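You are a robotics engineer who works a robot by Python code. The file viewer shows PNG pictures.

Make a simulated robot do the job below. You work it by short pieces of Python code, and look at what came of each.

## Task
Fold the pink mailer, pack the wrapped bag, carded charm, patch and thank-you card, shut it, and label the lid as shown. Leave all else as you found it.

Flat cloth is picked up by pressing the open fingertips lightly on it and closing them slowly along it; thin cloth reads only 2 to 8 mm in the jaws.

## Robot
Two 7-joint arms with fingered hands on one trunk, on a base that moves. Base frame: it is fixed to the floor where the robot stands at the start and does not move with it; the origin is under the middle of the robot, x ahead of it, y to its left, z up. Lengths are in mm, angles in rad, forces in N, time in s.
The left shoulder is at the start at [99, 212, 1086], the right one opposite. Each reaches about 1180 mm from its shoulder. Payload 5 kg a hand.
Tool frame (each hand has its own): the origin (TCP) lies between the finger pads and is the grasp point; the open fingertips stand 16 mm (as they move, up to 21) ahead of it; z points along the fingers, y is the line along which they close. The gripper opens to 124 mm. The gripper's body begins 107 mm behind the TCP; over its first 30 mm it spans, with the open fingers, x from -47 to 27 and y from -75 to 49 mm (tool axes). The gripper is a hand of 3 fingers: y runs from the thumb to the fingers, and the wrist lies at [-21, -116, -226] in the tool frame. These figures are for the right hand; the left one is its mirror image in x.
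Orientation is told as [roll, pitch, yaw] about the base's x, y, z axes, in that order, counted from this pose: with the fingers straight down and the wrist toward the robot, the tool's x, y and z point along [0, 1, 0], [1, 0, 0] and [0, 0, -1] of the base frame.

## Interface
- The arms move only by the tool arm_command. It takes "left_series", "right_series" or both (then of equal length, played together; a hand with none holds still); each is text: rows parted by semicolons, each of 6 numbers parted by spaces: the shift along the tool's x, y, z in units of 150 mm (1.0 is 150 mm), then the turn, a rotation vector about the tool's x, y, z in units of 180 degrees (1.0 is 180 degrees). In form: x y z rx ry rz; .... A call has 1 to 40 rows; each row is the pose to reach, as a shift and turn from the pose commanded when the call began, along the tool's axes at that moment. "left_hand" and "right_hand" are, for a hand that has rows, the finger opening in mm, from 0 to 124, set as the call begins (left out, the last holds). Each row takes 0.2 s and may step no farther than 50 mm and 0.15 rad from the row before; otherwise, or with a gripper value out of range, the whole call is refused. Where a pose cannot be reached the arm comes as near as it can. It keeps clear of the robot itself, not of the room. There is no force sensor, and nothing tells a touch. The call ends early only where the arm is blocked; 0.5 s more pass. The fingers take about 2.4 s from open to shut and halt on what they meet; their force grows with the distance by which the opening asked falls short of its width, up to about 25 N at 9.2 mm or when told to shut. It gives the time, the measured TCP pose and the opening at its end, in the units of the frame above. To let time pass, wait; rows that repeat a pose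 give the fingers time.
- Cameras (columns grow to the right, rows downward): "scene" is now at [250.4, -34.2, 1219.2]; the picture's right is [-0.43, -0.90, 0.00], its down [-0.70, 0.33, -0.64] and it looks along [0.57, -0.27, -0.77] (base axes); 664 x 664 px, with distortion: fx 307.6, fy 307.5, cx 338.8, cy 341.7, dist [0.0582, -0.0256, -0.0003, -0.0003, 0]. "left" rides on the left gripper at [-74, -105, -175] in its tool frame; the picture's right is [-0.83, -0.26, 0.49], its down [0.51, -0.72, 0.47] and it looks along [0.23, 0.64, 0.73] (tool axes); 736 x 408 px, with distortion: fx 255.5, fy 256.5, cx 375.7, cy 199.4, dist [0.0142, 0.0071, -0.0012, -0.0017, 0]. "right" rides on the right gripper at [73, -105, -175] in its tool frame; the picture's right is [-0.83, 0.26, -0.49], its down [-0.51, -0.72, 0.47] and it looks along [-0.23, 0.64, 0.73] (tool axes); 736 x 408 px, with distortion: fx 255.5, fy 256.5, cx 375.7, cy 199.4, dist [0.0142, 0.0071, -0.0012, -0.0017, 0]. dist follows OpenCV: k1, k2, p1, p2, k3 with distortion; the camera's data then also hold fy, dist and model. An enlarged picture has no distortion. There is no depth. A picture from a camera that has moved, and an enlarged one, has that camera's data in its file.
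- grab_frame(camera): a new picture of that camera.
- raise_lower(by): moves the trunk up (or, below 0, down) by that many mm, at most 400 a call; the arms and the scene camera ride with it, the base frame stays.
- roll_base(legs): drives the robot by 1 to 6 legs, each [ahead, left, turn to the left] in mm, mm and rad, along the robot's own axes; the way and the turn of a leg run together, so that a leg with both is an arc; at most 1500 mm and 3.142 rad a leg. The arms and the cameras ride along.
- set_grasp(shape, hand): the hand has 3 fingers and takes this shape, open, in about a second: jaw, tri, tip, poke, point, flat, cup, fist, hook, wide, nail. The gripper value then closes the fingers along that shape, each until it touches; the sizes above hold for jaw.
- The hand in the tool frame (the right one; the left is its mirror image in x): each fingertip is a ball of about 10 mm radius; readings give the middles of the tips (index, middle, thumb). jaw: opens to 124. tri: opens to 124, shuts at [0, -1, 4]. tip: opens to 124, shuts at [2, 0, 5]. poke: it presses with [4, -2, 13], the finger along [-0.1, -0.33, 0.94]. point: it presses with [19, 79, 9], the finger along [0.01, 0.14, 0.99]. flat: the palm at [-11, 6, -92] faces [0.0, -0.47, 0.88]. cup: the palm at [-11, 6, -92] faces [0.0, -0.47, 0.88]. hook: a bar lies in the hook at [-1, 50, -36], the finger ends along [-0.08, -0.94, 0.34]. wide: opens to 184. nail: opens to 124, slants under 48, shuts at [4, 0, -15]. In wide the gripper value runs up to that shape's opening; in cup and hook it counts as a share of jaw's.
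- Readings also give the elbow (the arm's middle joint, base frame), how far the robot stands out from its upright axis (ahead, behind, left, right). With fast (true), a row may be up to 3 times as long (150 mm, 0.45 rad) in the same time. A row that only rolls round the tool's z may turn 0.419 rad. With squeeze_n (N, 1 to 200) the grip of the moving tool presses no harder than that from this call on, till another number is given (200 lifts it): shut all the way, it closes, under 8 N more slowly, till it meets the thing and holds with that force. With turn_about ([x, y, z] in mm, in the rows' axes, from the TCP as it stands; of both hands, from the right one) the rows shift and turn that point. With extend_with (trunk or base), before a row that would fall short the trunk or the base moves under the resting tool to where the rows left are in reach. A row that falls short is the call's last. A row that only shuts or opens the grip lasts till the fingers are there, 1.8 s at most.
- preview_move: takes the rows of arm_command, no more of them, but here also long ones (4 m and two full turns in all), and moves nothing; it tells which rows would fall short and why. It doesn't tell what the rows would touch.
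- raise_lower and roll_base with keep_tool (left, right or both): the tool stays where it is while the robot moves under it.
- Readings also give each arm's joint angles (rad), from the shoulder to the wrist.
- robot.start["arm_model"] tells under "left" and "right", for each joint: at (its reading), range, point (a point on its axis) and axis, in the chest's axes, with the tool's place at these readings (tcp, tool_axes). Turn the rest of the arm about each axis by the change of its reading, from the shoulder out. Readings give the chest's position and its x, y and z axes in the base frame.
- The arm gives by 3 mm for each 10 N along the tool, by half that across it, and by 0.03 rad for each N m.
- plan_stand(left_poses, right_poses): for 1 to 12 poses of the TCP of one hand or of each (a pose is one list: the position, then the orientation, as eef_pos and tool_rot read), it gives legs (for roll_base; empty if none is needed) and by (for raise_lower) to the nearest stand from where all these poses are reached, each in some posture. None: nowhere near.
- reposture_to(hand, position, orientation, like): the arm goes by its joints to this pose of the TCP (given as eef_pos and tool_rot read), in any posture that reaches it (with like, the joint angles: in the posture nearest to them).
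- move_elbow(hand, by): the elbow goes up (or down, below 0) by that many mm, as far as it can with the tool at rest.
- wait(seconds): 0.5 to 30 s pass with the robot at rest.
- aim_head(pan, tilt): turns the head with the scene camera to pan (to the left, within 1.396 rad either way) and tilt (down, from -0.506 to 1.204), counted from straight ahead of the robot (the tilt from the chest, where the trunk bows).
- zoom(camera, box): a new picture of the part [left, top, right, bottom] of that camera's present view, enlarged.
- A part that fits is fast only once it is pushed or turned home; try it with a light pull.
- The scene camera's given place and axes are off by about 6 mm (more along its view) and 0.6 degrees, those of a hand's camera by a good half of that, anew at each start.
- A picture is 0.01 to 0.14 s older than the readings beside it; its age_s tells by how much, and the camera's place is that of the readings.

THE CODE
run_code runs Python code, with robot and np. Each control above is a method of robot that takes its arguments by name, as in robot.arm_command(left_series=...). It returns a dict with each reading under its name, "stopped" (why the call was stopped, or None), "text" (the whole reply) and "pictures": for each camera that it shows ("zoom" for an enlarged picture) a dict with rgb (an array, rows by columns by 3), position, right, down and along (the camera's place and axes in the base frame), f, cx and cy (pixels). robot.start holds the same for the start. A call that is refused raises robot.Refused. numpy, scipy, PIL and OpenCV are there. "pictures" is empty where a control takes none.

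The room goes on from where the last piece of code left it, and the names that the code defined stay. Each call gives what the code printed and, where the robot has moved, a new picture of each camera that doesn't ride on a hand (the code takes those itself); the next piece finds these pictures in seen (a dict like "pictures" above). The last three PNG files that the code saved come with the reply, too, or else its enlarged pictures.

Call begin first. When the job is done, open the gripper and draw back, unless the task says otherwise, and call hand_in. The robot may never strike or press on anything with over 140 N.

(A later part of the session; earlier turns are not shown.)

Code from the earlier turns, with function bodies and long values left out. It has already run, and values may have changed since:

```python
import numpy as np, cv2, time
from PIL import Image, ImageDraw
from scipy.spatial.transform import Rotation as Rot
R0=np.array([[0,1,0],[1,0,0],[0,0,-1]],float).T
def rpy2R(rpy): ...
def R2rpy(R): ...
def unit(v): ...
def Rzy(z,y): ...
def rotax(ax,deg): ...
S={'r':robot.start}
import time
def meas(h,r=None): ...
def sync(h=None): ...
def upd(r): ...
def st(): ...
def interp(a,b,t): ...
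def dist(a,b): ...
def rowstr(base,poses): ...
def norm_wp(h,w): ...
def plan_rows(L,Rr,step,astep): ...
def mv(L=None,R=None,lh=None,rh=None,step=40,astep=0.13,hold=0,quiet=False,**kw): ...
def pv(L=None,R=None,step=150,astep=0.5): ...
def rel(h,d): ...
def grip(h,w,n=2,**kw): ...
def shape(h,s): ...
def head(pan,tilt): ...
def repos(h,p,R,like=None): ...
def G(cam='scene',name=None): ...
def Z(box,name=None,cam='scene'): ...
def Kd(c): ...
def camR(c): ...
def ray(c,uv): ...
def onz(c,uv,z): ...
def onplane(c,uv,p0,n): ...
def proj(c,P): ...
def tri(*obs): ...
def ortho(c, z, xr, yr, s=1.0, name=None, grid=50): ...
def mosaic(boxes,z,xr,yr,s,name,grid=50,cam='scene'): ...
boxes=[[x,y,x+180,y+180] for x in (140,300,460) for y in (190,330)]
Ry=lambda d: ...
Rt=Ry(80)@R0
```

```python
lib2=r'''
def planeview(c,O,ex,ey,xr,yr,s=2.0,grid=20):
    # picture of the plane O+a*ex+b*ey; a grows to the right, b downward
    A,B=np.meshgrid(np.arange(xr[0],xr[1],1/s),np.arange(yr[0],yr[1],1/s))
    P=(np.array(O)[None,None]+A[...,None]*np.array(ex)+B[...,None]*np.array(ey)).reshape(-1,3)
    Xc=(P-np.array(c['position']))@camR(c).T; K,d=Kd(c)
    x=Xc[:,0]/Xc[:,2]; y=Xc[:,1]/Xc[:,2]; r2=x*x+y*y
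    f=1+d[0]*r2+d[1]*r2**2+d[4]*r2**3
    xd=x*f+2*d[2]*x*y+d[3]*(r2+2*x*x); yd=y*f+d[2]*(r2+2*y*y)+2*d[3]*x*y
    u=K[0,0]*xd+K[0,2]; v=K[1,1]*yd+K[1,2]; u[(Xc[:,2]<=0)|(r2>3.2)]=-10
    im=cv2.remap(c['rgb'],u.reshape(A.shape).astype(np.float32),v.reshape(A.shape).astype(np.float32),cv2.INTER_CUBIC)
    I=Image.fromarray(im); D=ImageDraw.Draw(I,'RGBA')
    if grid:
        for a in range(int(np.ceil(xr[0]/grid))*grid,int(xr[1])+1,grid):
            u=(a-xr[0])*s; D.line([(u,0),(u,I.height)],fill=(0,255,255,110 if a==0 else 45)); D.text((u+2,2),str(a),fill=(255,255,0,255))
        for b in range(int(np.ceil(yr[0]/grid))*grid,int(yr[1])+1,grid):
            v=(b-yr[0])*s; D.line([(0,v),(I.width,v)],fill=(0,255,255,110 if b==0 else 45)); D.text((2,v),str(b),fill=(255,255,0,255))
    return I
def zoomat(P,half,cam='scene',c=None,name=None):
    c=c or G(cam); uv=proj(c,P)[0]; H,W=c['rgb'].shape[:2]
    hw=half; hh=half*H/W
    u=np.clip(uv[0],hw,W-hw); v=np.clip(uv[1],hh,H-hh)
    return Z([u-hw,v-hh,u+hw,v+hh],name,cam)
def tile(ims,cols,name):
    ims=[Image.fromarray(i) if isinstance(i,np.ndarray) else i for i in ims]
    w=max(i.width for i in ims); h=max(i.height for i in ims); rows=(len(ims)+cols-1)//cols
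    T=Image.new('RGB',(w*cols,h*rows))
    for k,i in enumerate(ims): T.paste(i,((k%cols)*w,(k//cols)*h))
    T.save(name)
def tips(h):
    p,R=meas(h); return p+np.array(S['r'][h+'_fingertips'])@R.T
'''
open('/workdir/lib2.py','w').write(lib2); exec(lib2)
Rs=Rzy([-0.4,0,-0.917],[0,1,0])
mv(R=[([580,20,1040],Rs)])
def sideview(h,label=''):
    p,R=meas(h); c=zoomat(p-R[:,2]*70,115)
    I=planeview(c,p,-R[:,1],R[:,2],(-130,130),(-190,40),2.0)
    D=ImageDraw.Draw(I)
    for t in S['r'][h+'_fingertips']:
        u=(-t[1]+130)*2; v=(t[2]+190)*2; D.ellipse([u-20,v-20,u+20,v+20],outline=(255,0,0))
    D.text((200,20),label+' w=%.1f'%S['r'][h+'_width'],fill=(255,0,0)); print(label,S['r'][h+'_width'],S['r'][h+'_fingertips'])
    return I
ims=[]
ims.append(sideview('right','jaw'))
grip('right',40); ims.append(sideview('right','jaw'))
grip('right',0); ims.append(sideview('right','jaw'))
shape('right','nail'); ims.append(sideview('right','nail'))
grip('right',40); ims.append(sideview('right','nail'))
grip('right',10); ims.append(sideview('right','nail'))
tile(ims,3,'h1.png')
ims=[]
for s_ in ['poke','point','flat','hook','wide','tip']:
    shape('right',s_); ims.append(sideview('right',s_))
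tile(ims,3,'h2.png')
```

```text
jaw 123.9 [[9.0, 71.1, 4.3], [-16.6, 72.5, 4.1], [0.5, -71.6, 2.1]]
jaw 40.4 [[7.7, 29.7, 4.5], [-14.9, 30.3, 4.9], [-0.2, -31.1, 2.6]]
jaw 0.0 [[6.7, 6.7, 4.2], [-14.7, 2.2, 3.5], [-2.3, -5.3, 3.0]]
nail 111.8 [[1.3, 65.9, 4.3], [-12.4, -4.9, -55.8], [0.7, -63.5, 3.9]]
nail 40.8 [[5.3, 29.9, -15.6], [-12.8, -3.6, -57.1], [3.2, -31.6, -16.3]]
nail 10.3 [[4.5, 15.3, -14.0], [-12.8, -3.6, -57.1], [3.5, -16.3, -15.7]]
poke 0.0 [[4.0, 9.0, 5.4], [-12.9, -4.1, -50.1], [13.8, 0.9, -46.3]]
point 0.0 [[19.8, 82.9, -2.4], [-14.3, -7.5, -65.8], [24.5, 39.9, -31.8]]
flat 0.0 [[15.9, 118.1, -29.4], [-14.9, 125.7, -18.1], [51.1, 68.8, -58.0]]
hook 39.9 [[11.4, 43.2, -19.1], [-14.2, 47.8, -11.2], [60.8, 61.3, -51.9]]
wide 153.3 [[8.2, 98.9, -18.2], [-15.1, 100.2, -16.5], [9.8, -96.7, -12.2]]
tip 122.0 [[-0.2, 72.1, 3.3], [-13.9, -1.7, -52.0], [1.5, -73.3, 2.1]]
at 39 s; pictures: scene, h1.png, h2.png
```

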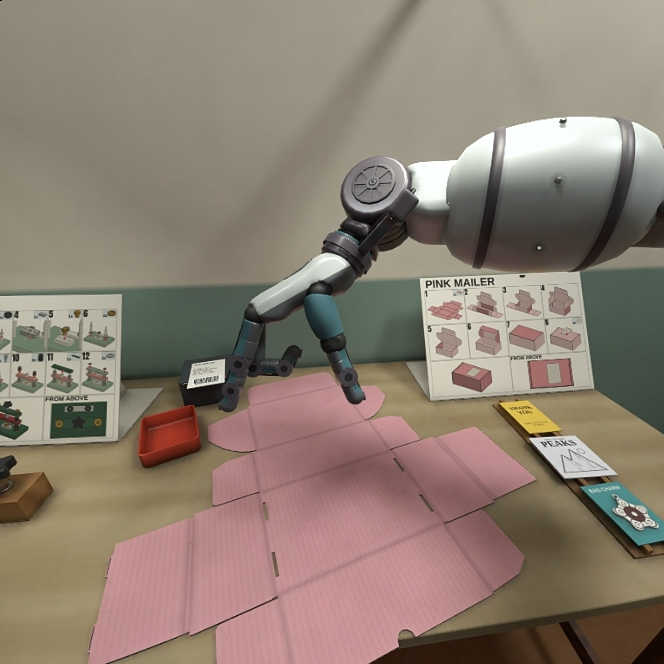

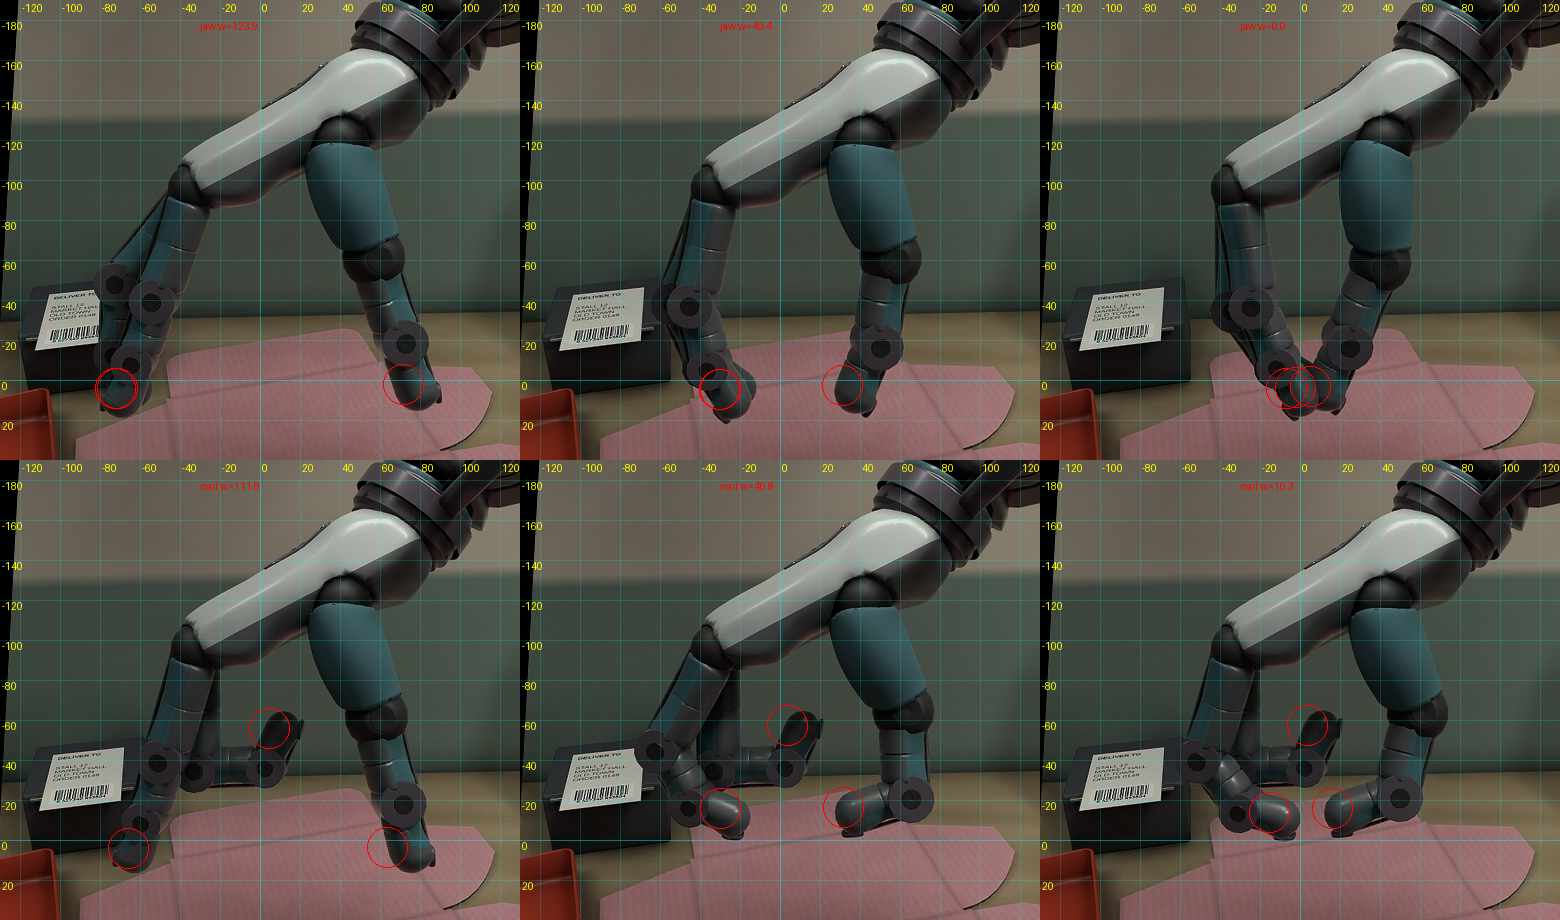

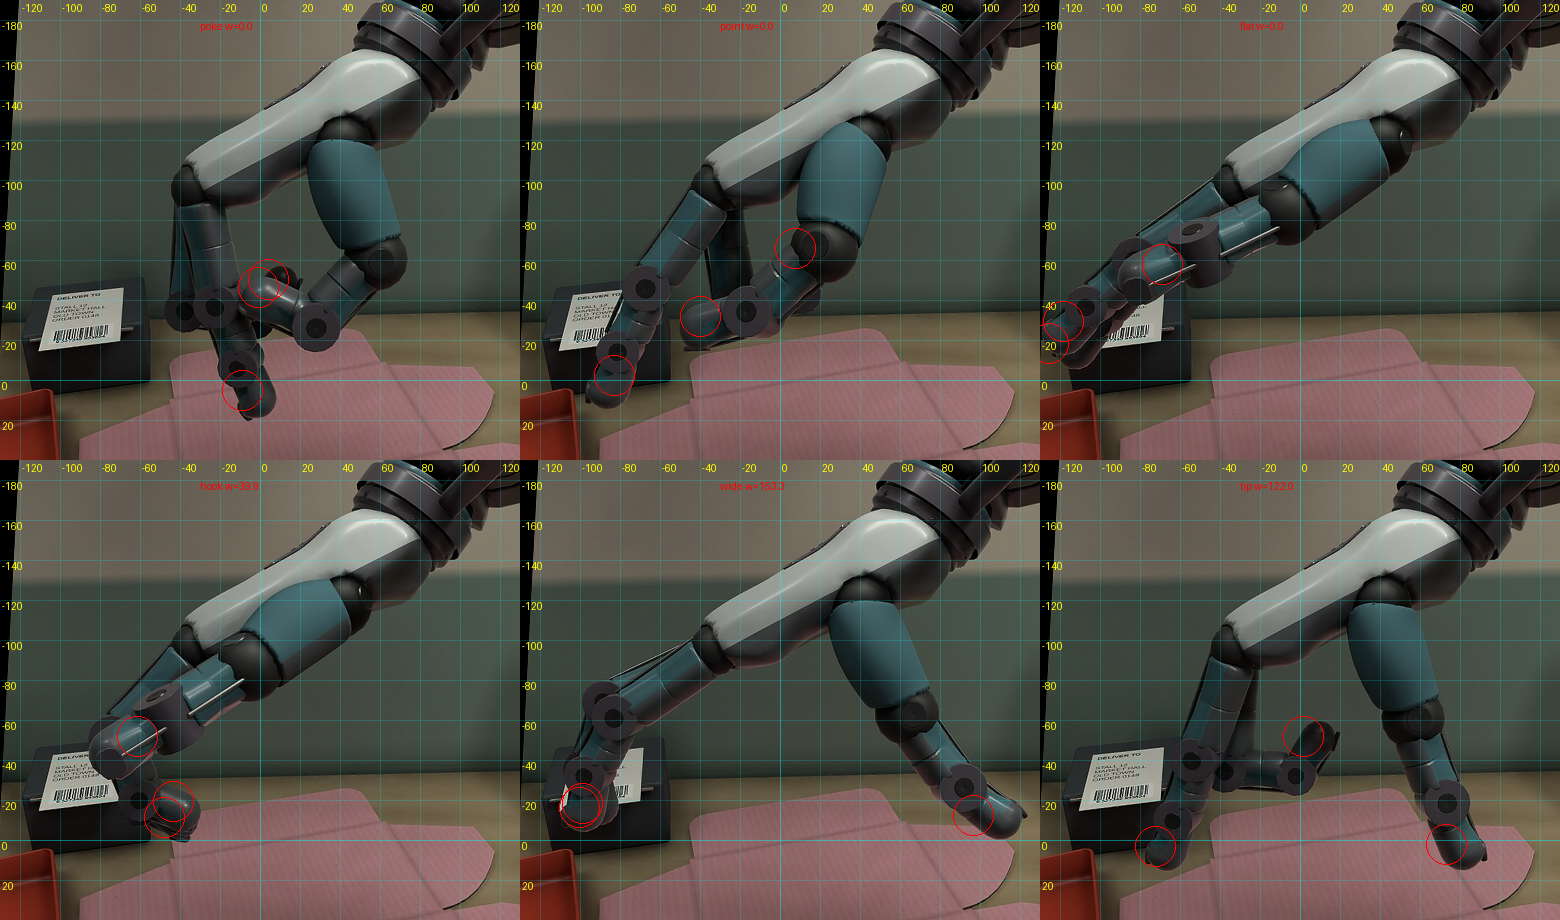

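```python
shape('right','jaw')
mv(R=[([560,-300,1060],Ry(30)@R0),([480,-560,1060],R0)])
head(0,0.85)
fpx=[(172,693),(227,884),(1050,437),(1105,630),(457,654),(488,764),(784,559),(816,669),(253,357),(819,258),(801,197),(670,182),(356,273),(311,530),(843,375),(964,795),(703,885),(430,948),(410,473),(728,380),(362,853),(910,469)]
FP=np.array([[1080-v/1.4,400-u/1.4,804] for u,v in fpx])
def pink(im):
    a=im.astype(np.float32); s=a.sum(-1)+1
    m=(a[...,0]+a[...,2]-2*a[...,1])/s
    return np.clip((m+0.02)/0.14,0,1)*np.clip((s-100)/120,0,1)
SC=3.0
def patch(c,P,h): return ortho(c,804,(P[0]-h,P[0]+h),(P[1]-h,P[1]+h),SC)
t0=time.time()
c=G('scene'); TPL=[]; ims=[]
for P in FP:
    z=zoomat(P,50,c=c); im=patch(z,P,20); TPL.append(pink(im)); ims.append(im); ims.append((np.dstack([pink(im)]*3)*255).astype(np.uint8))
tile(ims,11,'t.png'); print(time.time()-t0)
```

```text
!! off right [-0.9  3.5  1.9] 0.5
29.473613500595093
at 45 s; pictures: scene, t.png
```

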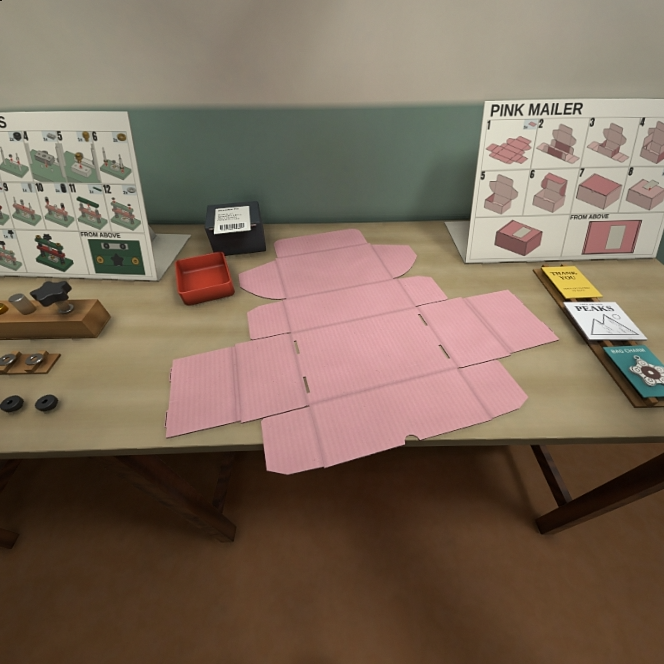

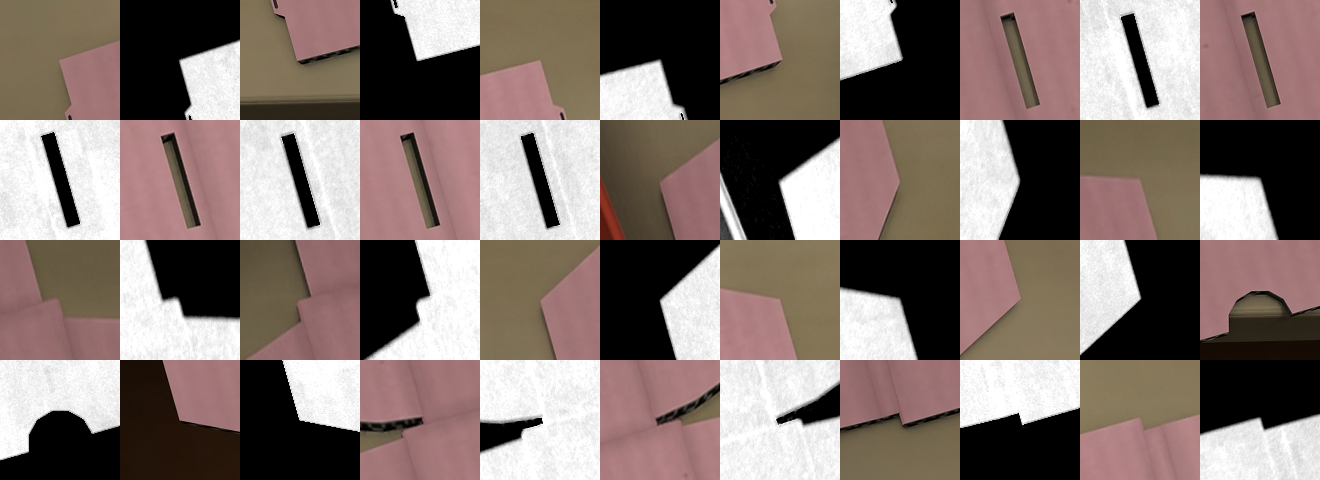

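```python
OBS=[]
def observe(cam):
    c=G(cam); H,W=c['rgb'].shape[:2]; n=0; zs=[]
    for i,P in enumerate(FP):
        Xc=camR(c)@(P-c['position'])
        if Xc[2]<50: continue
        uv=proj(c,P)[0]
        if not(25<uv[0]<W-25 and 20<uv[1]<H-20): continue
        # quick check that it is not hidden
        r=cv2.matchTemplate(pink(patch(c,P,38)),TPL[i],cv2.TM_CCOEFF_NORMED)
        if r.max()<0.7: continue
        z=None
        for zz in zs:
            q=proj(zz,P)[0]; h_,w_=zz['rgb'].shape[:2]
            if 70<q[0]<w_-70 and 70<q[1]<h_-70: z=zz
        if z is None: z=zoomat(P,80,cam=cam,c=c); zs.append(z)
        r=cv2.matchTemplate(pink(patch(z,P,38)),TPL[i],cv2.TM_CCOEFF_NORMED)
        j=np.unravel_index(r.argmax(),r.shape)
        if r.max()<0.9: continue
        Q=P+np.array([18-j[0]/SC,18-j[1]/SC,0])
        d=camR(c)@unit(Q-z['position'])
        OBS.append((cam,i,np.array(c['position']),camR(c),d,len(VIEWS))); n+=1
    VIEWS.append(cam); print(cam,n,end='; ')
VIEWS=[]
t0=time.time()
observe('scene')
head(0.5,0.6); observe('scene')
head(-0.5,1.1); observe('scene')
observe('right')
mv(R=[([520,-330,1000],R0)]); observe('right')
mv(R=[([720,-250,980],Ry(35)@R0)]); observe('right')
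print(time.time()-t0); G('right','r.png')
```

```text
scene 22; scene 18; scene 21; right 10; right 14; right 13; 63.5908203125
at 52 s; pictures: scene, r.png
```

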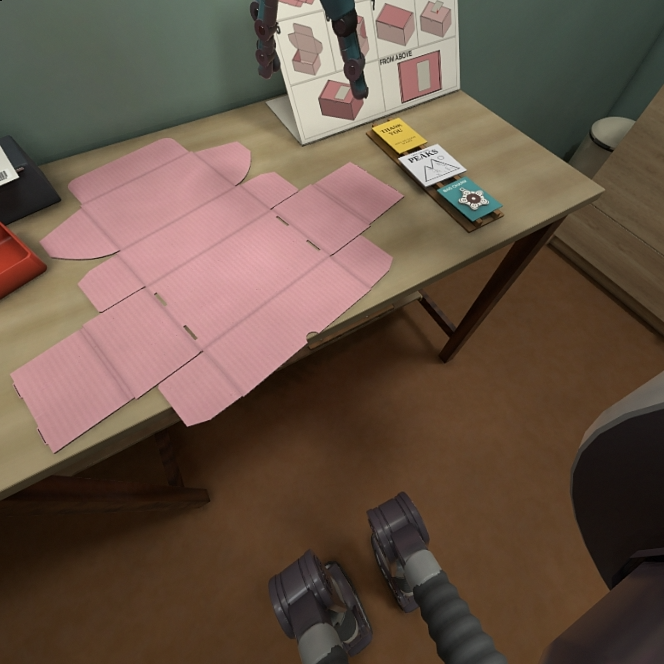

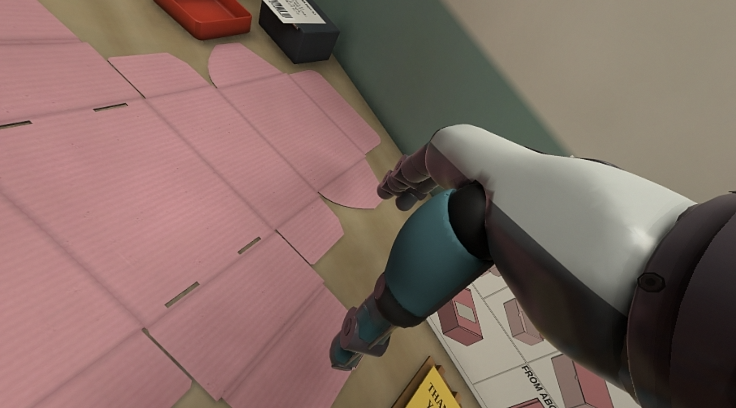

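```python
t0=time.time()
mv(R=[([600,-100,920],Ry(0)@R0)]); observe('right')
mv(R=[([600,-100,950],Ry(80)@R0)]); observe('right')
mv(R=[([560,-200,950],Ry(50)@rotax([0,1,0],20)@R0)]); observe('right')
mv(R=[([480,-560,1060],R0)])
observe('left')
mv(L=[([520,250,1020],R0)]); observe('left')
mv(L=[([700,120,980],Ry(-35)@R0)]); observe('left')
mv(L=[([600,0,920],Ry(0)@R0)]); observe('left')
mv(L=[([600,0,950],Ry(-80)@R0)]); observe('left')
mv(L=[([560,120,950],Ry(-50)@rotax([0,1,0],20)@R0)]); observe('left')
mv(L=[([480,420,1080],R0)])
print(time.time()-t0); st()
```

```text
right 9; right 10; right 10; left 6; !! off left [4.  1.2 4. ] 0.2
left 16; !! off left [ 3.9  0.3 -1.9] 0.2
left 12; left 10; left 7; left 15; 76.31530117988586
left p [ 481.3  419.6 1079.8] z [-0. -0. -1.] y [ 1. -0. -0.] w 123.7 jaw err [ 1.3 -0.4 -0.2] 0.3 elb [  61.  692. 1103.] q [ 2.29  1.71 -1.02  2.37  1.63 -1.52  0.67]
right p [ 479.8 -560.7 1059. ] z [-0.  0. -1.] y [ 1.    0.01 -0.  ] w 121.9 jaw err [-0.2 -0.7 -1. ] 0.5 elb [  49. -679.  981.] q [ 0.11  1.26  1.25  2.17  1.52 -1.7   0.3 ]
clock 75.1 base [0.4, 1.1, 0.001] trunk [-278.0, 286.0]
at 75 s; pictures: scene, 267_zoom.png, 268_zoom.png, 269_zoom.png
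```

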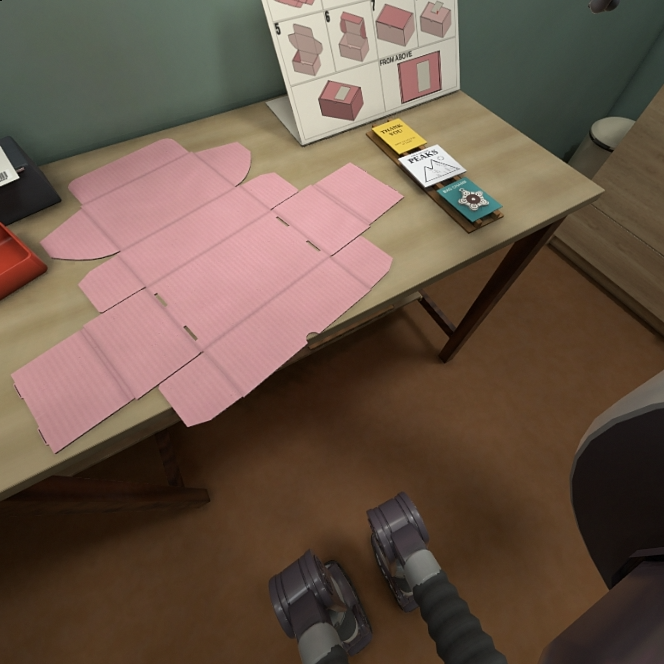

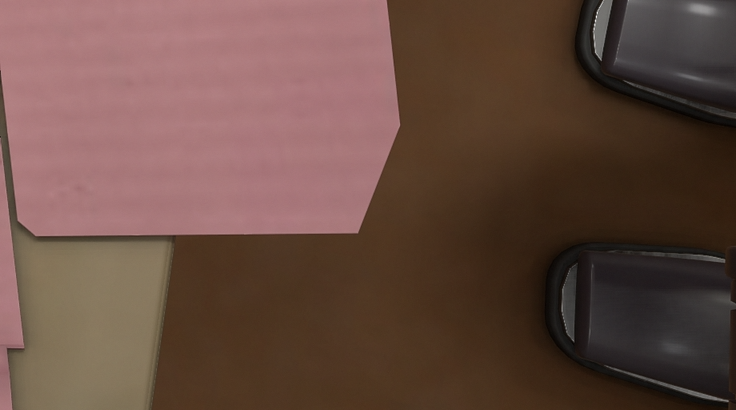

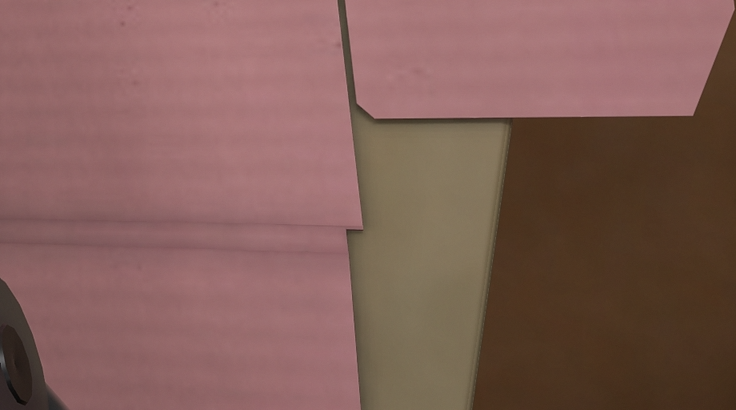

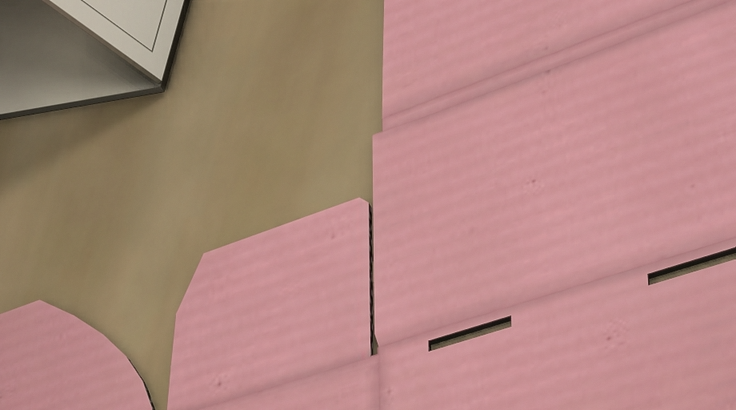

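```python
from scipy.optimize import least_squares
cams=['scene','left','right']; NV=len(VIEWS)
def resid(x,full=False):
    D=x[:18].reshape(3,6); P=x[18:18+3*len(FP)].reshape(-1,3); V=x[18+3*len(FP):].reshape(NV,6); out=[]
    for cam,i,o,Rc,d,vi in OBS:
        k=cams.index(cam); t=D[k,:3]+V[vi,:3]; w=(D[k,3:]+V[vi,3:])/1000
        oo=o+Rc.T@t; dd=Rc.T@(Rot.from_rotvec(w).apply(d))
        e=(P[i]-oo); e=e-dd*(e@dd); out.append(e/0.35)
    out=np.concatenate(out)
    if full: return out*0.35
    pri=np.concatenate([D[0,:3]/6,D[0,3:]/8,D[1:,:3].ravel()/3.5,D[1:,3:].ravel()/5,V[:,:3].ravel()/0.6,V[:,3:].ravel()/2.0,(P[:,2]-P[:,2].mean())/0.5])
    return np.concatenate([out,pri])
x0=np.concatenate([np.zeros(18),FP.ravel(),np.zeros(6*NV)])
sol=least_squares(resid,x0,loss='soft_l1',f_scale=1.5,max_nfev=25)
D=sol.x[:18].reshape(3,6); PF=sol.x[18:18+3*len(FP)].reshape(-1,3)
print(D.round(2)); print(np.hstack([PF,PF-FP]).round(1)); e=resid(sol.x,True); print(np.sqrt((e**2).mean()),np.abs(e).max())
print(sol.x[18+3*len(FP):].reshape(NV,6).round(1))
```

```text
[[-3.94  1.05  2.8   3.51 -3.96  6.89]
 [-1.96  1.52  0.25  0.23 -0.16 -5.77]
 [ 0.9   0.99 -0.03 -0.76  4.24 -0.63]]
[[ 591.   286.   801.3    6.     8.9   -2.7]
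 [ 453.   246.3  801.2    4.4    8.4   -2.8]
 [ 768.7 -343.5  801.1    0.8    6.5   -2.9]
 [ 630.2 -381.8  801.1    0.2    7.5   -2.9]
 [ 617.3   80.2  801.2    4.5    6.7   -2.8]
 [ 538.    58.1  801.2    3.7    6.7   -2.8]
 [ 683.4 -153.9  801.2    2.7    6.1   -2.8]
 [ 604.4 -176.6  801.     2.2    6.3   -3. ]
 [ 833.   226.8  801.8    8.     7.5   -2.2]
 [ 899.5 -180.   801.3    3.7    5.    -2.7]
 [ 943.6 -167.1  801.3    4.3    5.    -2.7]
 [ 955.7  -73.8  801.3    5.7    4.8   -2.7]
 [ 893.7  152.6  801.1    8.7    6.9   -2.9]
 [ 707.6  185.3  801.3    6.2    7.5   -2.7]
 [ 815.1 -196.6  801.2    3.     5.5   -2.8]
 [ 513.3 -281.2  801.2    1.1    7.4   -2.8]
 [ 450.2  -95.4  801.     2.4    6.8   -3. ]
 [ 406.1  100.   801.4    3.3    7.1   -2.6]
 [ 748.7  114.   800.8    6.6    6.9   -3.2]
 [ 812.6 -114.7  801.1    4.     5.3   -2.9]
 [ 474.7  148.8  801.1    4.     7.3   -2.9]
 [ 747.4 -244.3  800.9    2.4    5.7   -3.1]]
0.5590587757405263 9.20617739090386
[[-0.2 -0.1 -0.1  0.1  0.   0.3]
 [ 0.  -0.2  0.3  0.2 -0.  -0.1]
 [ 0.1  0.3 -0.2 -0.1 -0.3  0.2]
 [ 0.1 -0.2  0.   0.9  0.5  0.6]
 [-0.1 -0.5  1.4  0.5  0.4 -1. ]
 [-0.2  0.1 -0.5  0.8 -0.6 -2.3]
 [ 0.2  0.6  0.1 -1.5  0.2 -0.2]
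 [-0.2  0.4 -0.7 -1.1 -1.   0.7]
 [ 0.3 -0.3  0.1  0.1  1.2  2.1]
 [-0.1 -0.1 -0.   0.4 -0.1 -0.5]
 [ 0.4  0.2  0.4 -2.1 -0.2  0.2]
 [-0.3  0.   0.2  0.5  0.4  0.2]
 [ 0.   0.6  0.1 -0.6  0.5 -0. ]
 [ 0.1 -0.9 -1.   0.7 -0.6 -0.7]
 [-0.1  0.   0.   0.9 -0.1  0. ]]
at 75 s; pictures: none, as the robot has not moved
```

```python
lib3='CAL='+repr({c:D[k].tolist() for k,c in enumerate(cams)})+r'''
def fix(p,cam,Rc=None):
    q=dict(p); Rc=camR(p) if Rc is None else Rc; d=np.array(CAL[cam])
    W=Rc.T@Rot.from_rotvec(d[3:]/1000).as_matrix()@Rc
    q['position']=np.array(p['position'])+Rc.T@d[:3]
    for k in ('right','down','along'): q[k]=W@np.array(p[k])
    q['Rnom']=Rc; q['cam']=cam
    return q
def G(cam='scene',name=None):
    p=fix(robot.grab_frame(camera=cam)['pictures'][cam],cam)
    if name: Image.fromarray(p['rgb']).save(name)
    return p
def Z(box,name=None,cam='scene',c=None):
    c=c or G(cam)
    p=fix(robot.zoom(camera=cam,box=[int(v) for v in box])['pictures']['zoom'],cam,c['Rnom'])
    if name: Image.fromarray(p['rgb']).save(name)
    return p
def zoomat(P,half,cam='scene',c=None,name=None):
    c=c or G(cam); uv=proj(c,P)[0]; H,W=c['rgb'].shape[:2]
    hw=half; hh=half*H/W
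    u=np.clip(uv[0],hw,W-hw); v=np.clip(uv[1],hh,H-hh)
    return Z([u-hw,v-hh,u+hw,v+hh],name,cam,c)
# box frame: u toward the back (lid), v to the left, w up from the table; origin in the middle of the floor panel
TZ=798.5
BX={'o':np.array([0,0,TZ]),'a':0.0}
def BR(): return rotax([0,0,1],BX['a'])
def B(u,v,w): return BX['o']+BR()@np.array([u,v,w],float)
def Bd(u,v,w): return BR()@np.array([u,v,w],float)
def toB(P): return (np.array(P,float)-BX['o'])@BR()
def BRz(z,y): return Rzy(Bd(*z),Bd(*y))
def boxview(cs,w,ur,vr,s=2.0,name=None,grid=20):
    if isinstance(cs,dict): cs=[cs]
    acc=0; W=0
    for c in cs:
        a=(B(0,0,w),Bd(0,-1,0),Bd(-1,0,0),(-vr[1],-vr[0]),(-ur[1],-ur[0]),s,0)
        im=np.array(planeview(c,*a)).astype(float)
        c2=dict(c); m=np.zeros(c['rgb'].shape,np.uint8); m[4:-4,4:-4]=255; c2['rgb']=m
        m=(np.array(planeview(c2,*a))[...,:1]>250).astype(float)
        acc=acc+im*m; W=W+m
    I=Image.fromarray((acc/np.maximum(W,1)).astype(np.uint8)); D=ImageDraw.Draw(I,'RGBA')
    if grid:
        for a in range(int(np.ceil(vr[0]/grid))*grid,int(vr[1])+1,grid):
            x=(vr[1]-a)*s; D.line([(x,0),(x,I.height)],fill=(0,255,255,110 if a==0 else 45)); D.text((x+2,2),str(a),fill=(255,255,0,255))
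        for b in range(int(np.ceil(ur[0]/grid))*grid,int(ur[1])+1,grid):
            y=(ur[1]-b)*s; D.line([(0,y),(I.width,y)],fill=(0,255,255,110 if b==0 else 45)); D.text((2,y),str(b),fill=(255,255,0,255))
    if name: I.save(name)
    return I
'''
open('/workdir/lib3.py','w').write(lib3); exec(lib3)
o=PF[4:8].mean(0); vv=(PF[0]+PF[1]-PF[2]-PF[3]); BX['o']=np.array([o[0],o[1],TZ]); BX['a']=np.degrees(np.arctan2(-vv[0],vv[1]))
print(BX); print(toB(PF).round(1))
head(0,0.85); c=G('scene')
zs=[Z([x,y,x+150,y+150],c=c) for x in (150,285,420) for y in (210,340)]
boxview(zs,2.7,(-190,420),(-20,350),2.5,'m.png')
```

```text
{'o': array([610.778, -48.026, 798.5  ]), 'a': np.float64(15.759607700527102)}
[[  71.7  326.8    2.8]
 [ -71.9  326.1    2.7]
 [  71.7 -327.3    2.6]
 [ -71.9 -326.5    2.6]
 [  41.2  121.7    2.7]
 [ -41.2  122.     2.7]
 [  41.2 -121.7    2.7]
 [ -41.1 -122.     2.5]
 [ 288.5  204.1    3.3]
 [ 242.  -205.4    2.8]
 [ 287.9 -205.     2.8]
 [ 325.  -118.5    2.8]
 [ 326.8  116.2    2.6]
 [ 156.6  198.3    2.8]
 [ 156.3 -198.5    2.7]
 [-157.2 -197.9    2.7]
 [-167.4   -2.     2.5]
 [-156.8  198.     2.9]
 [ 176.8  118.5    2.3]
 [ 176.1 -119.     2.6]
 [ -77.5  226.3    2.6]
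 [  78.2 -226.     2.4]]
at 76 s; pictures: scene, m.png
```

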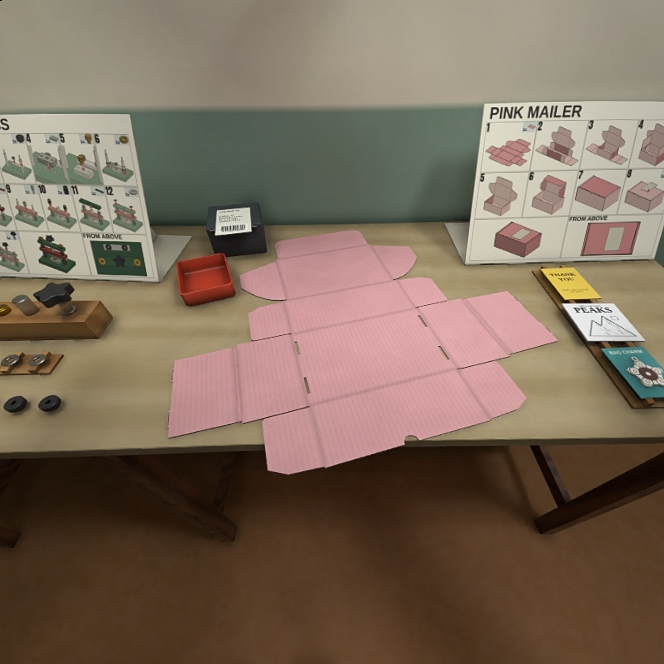

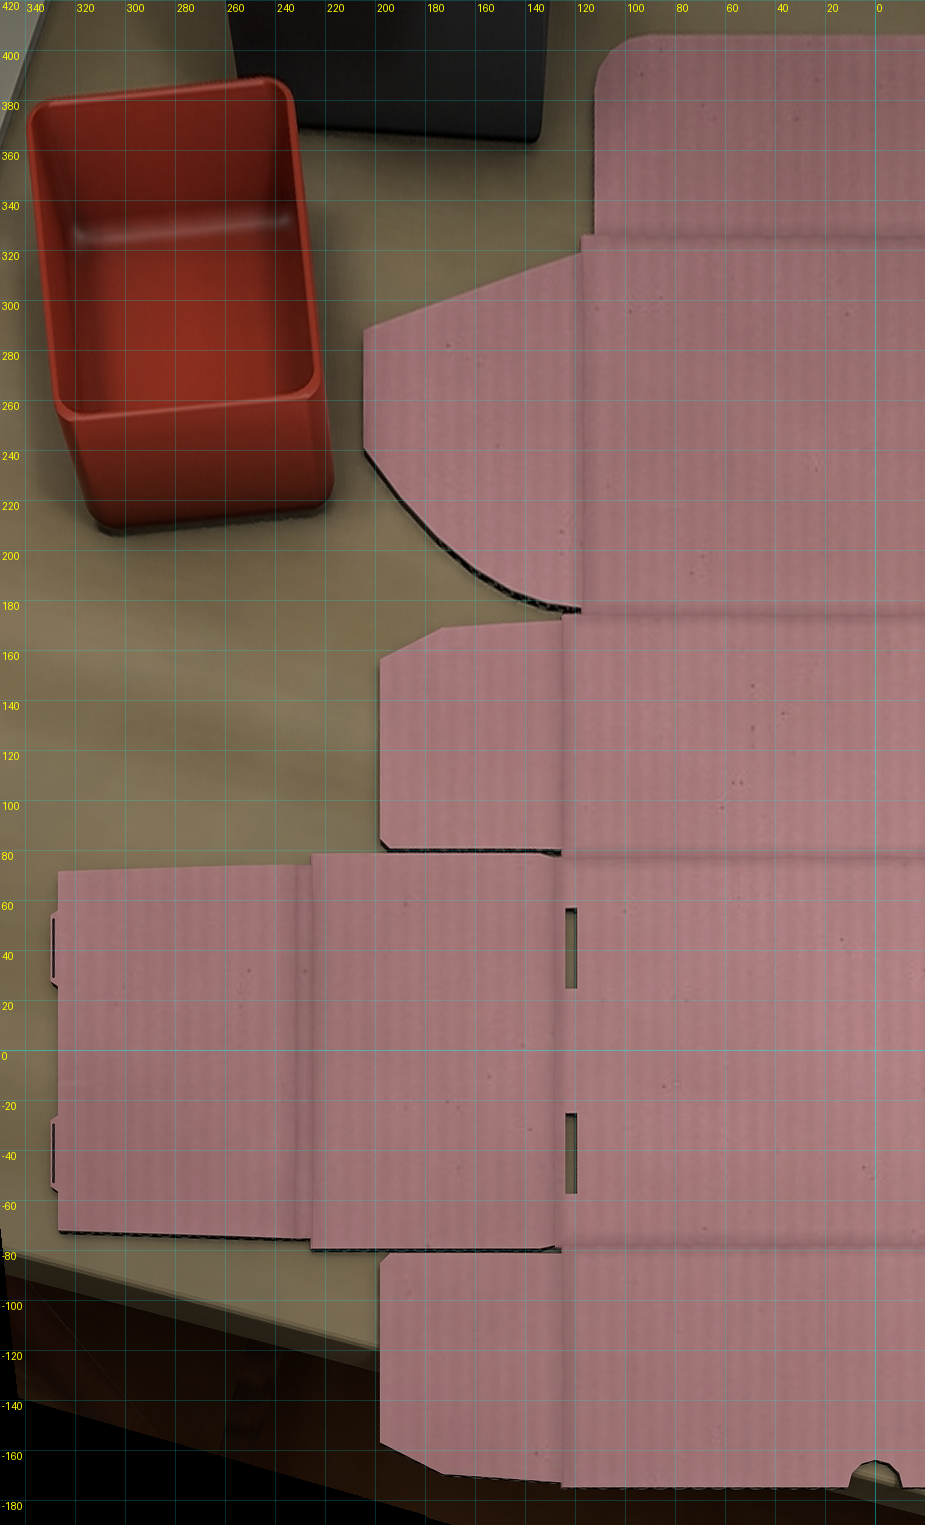

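```python
mv(R=[([560,-300,1060],Ry(40)@R0),([580,20,1040],Rs)])
head(-0.05,0.45)
def hview(h,ex,ey,xr,yr,label='',s=2.0,half=115,off=(0,0,0)):
    p,R=meas(h); O=p+R@np.array(off,float)
    cen=O+R@(np.array(ex)*np.mean(xr)+np.array(ey)*np.mean(yr))
    c=zoomat(cen,half)
    I=planeview(c,O,R@np.array(ex,float),R@np.array(ey,float),xr,yr,s)
    D=ImageDraw.Draw(I)
    for t in S['r'][h+'_fingertips']:
        u=(np.dot(t,ex)-xr[0])*s; v=(np.dot(t,ey)-yr[0])*s; D.ellipse([u-10*s,v-10*s,u+10*s,v+10*s],outline=(255,0,0))
    D.text((200,20),label+' w=%.1f'%S['r'][h+'_width'],fill=(255,0,0))
    return I
sv=lambda l: hview('right',(0,-1,0),(0,0,1),(-150,110),(-190,40),l)
ims=[]; det=[]
dv=lambda l: hview('right',(0,-1,0),(0,0,1),(-65,65),(-50,30),l,s=5,half=55,off=(3,0,0))
grip('right',124); ims.append(sv('jaw'))
grip('right',20); ims.append(sv('jaw')); det.append(dv('jaw'))
shape('right','nail'); grip('right',46); det.append(dv('nail')); grip('right',20); ims.append(sv('nail')); det.append(dv('nail')); 
shape('right','tip'); grip('right',0); det.append(dv('tip')); print(S['r']['right_fingertips'])
for s_ in ['poke','point','flat']:
    shape('right',s_); ims.append(sv(s_))
tile(ims,3,'h1.png'); tile(det,2,'h2.png')
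```

```text
[[4.2, 6.0, 4.9], [-12.7, -4.2, -56.8], [-0.1, -37.7, 4.3]]
at 100 s; pictures: scene, h1.png, h2.png
```

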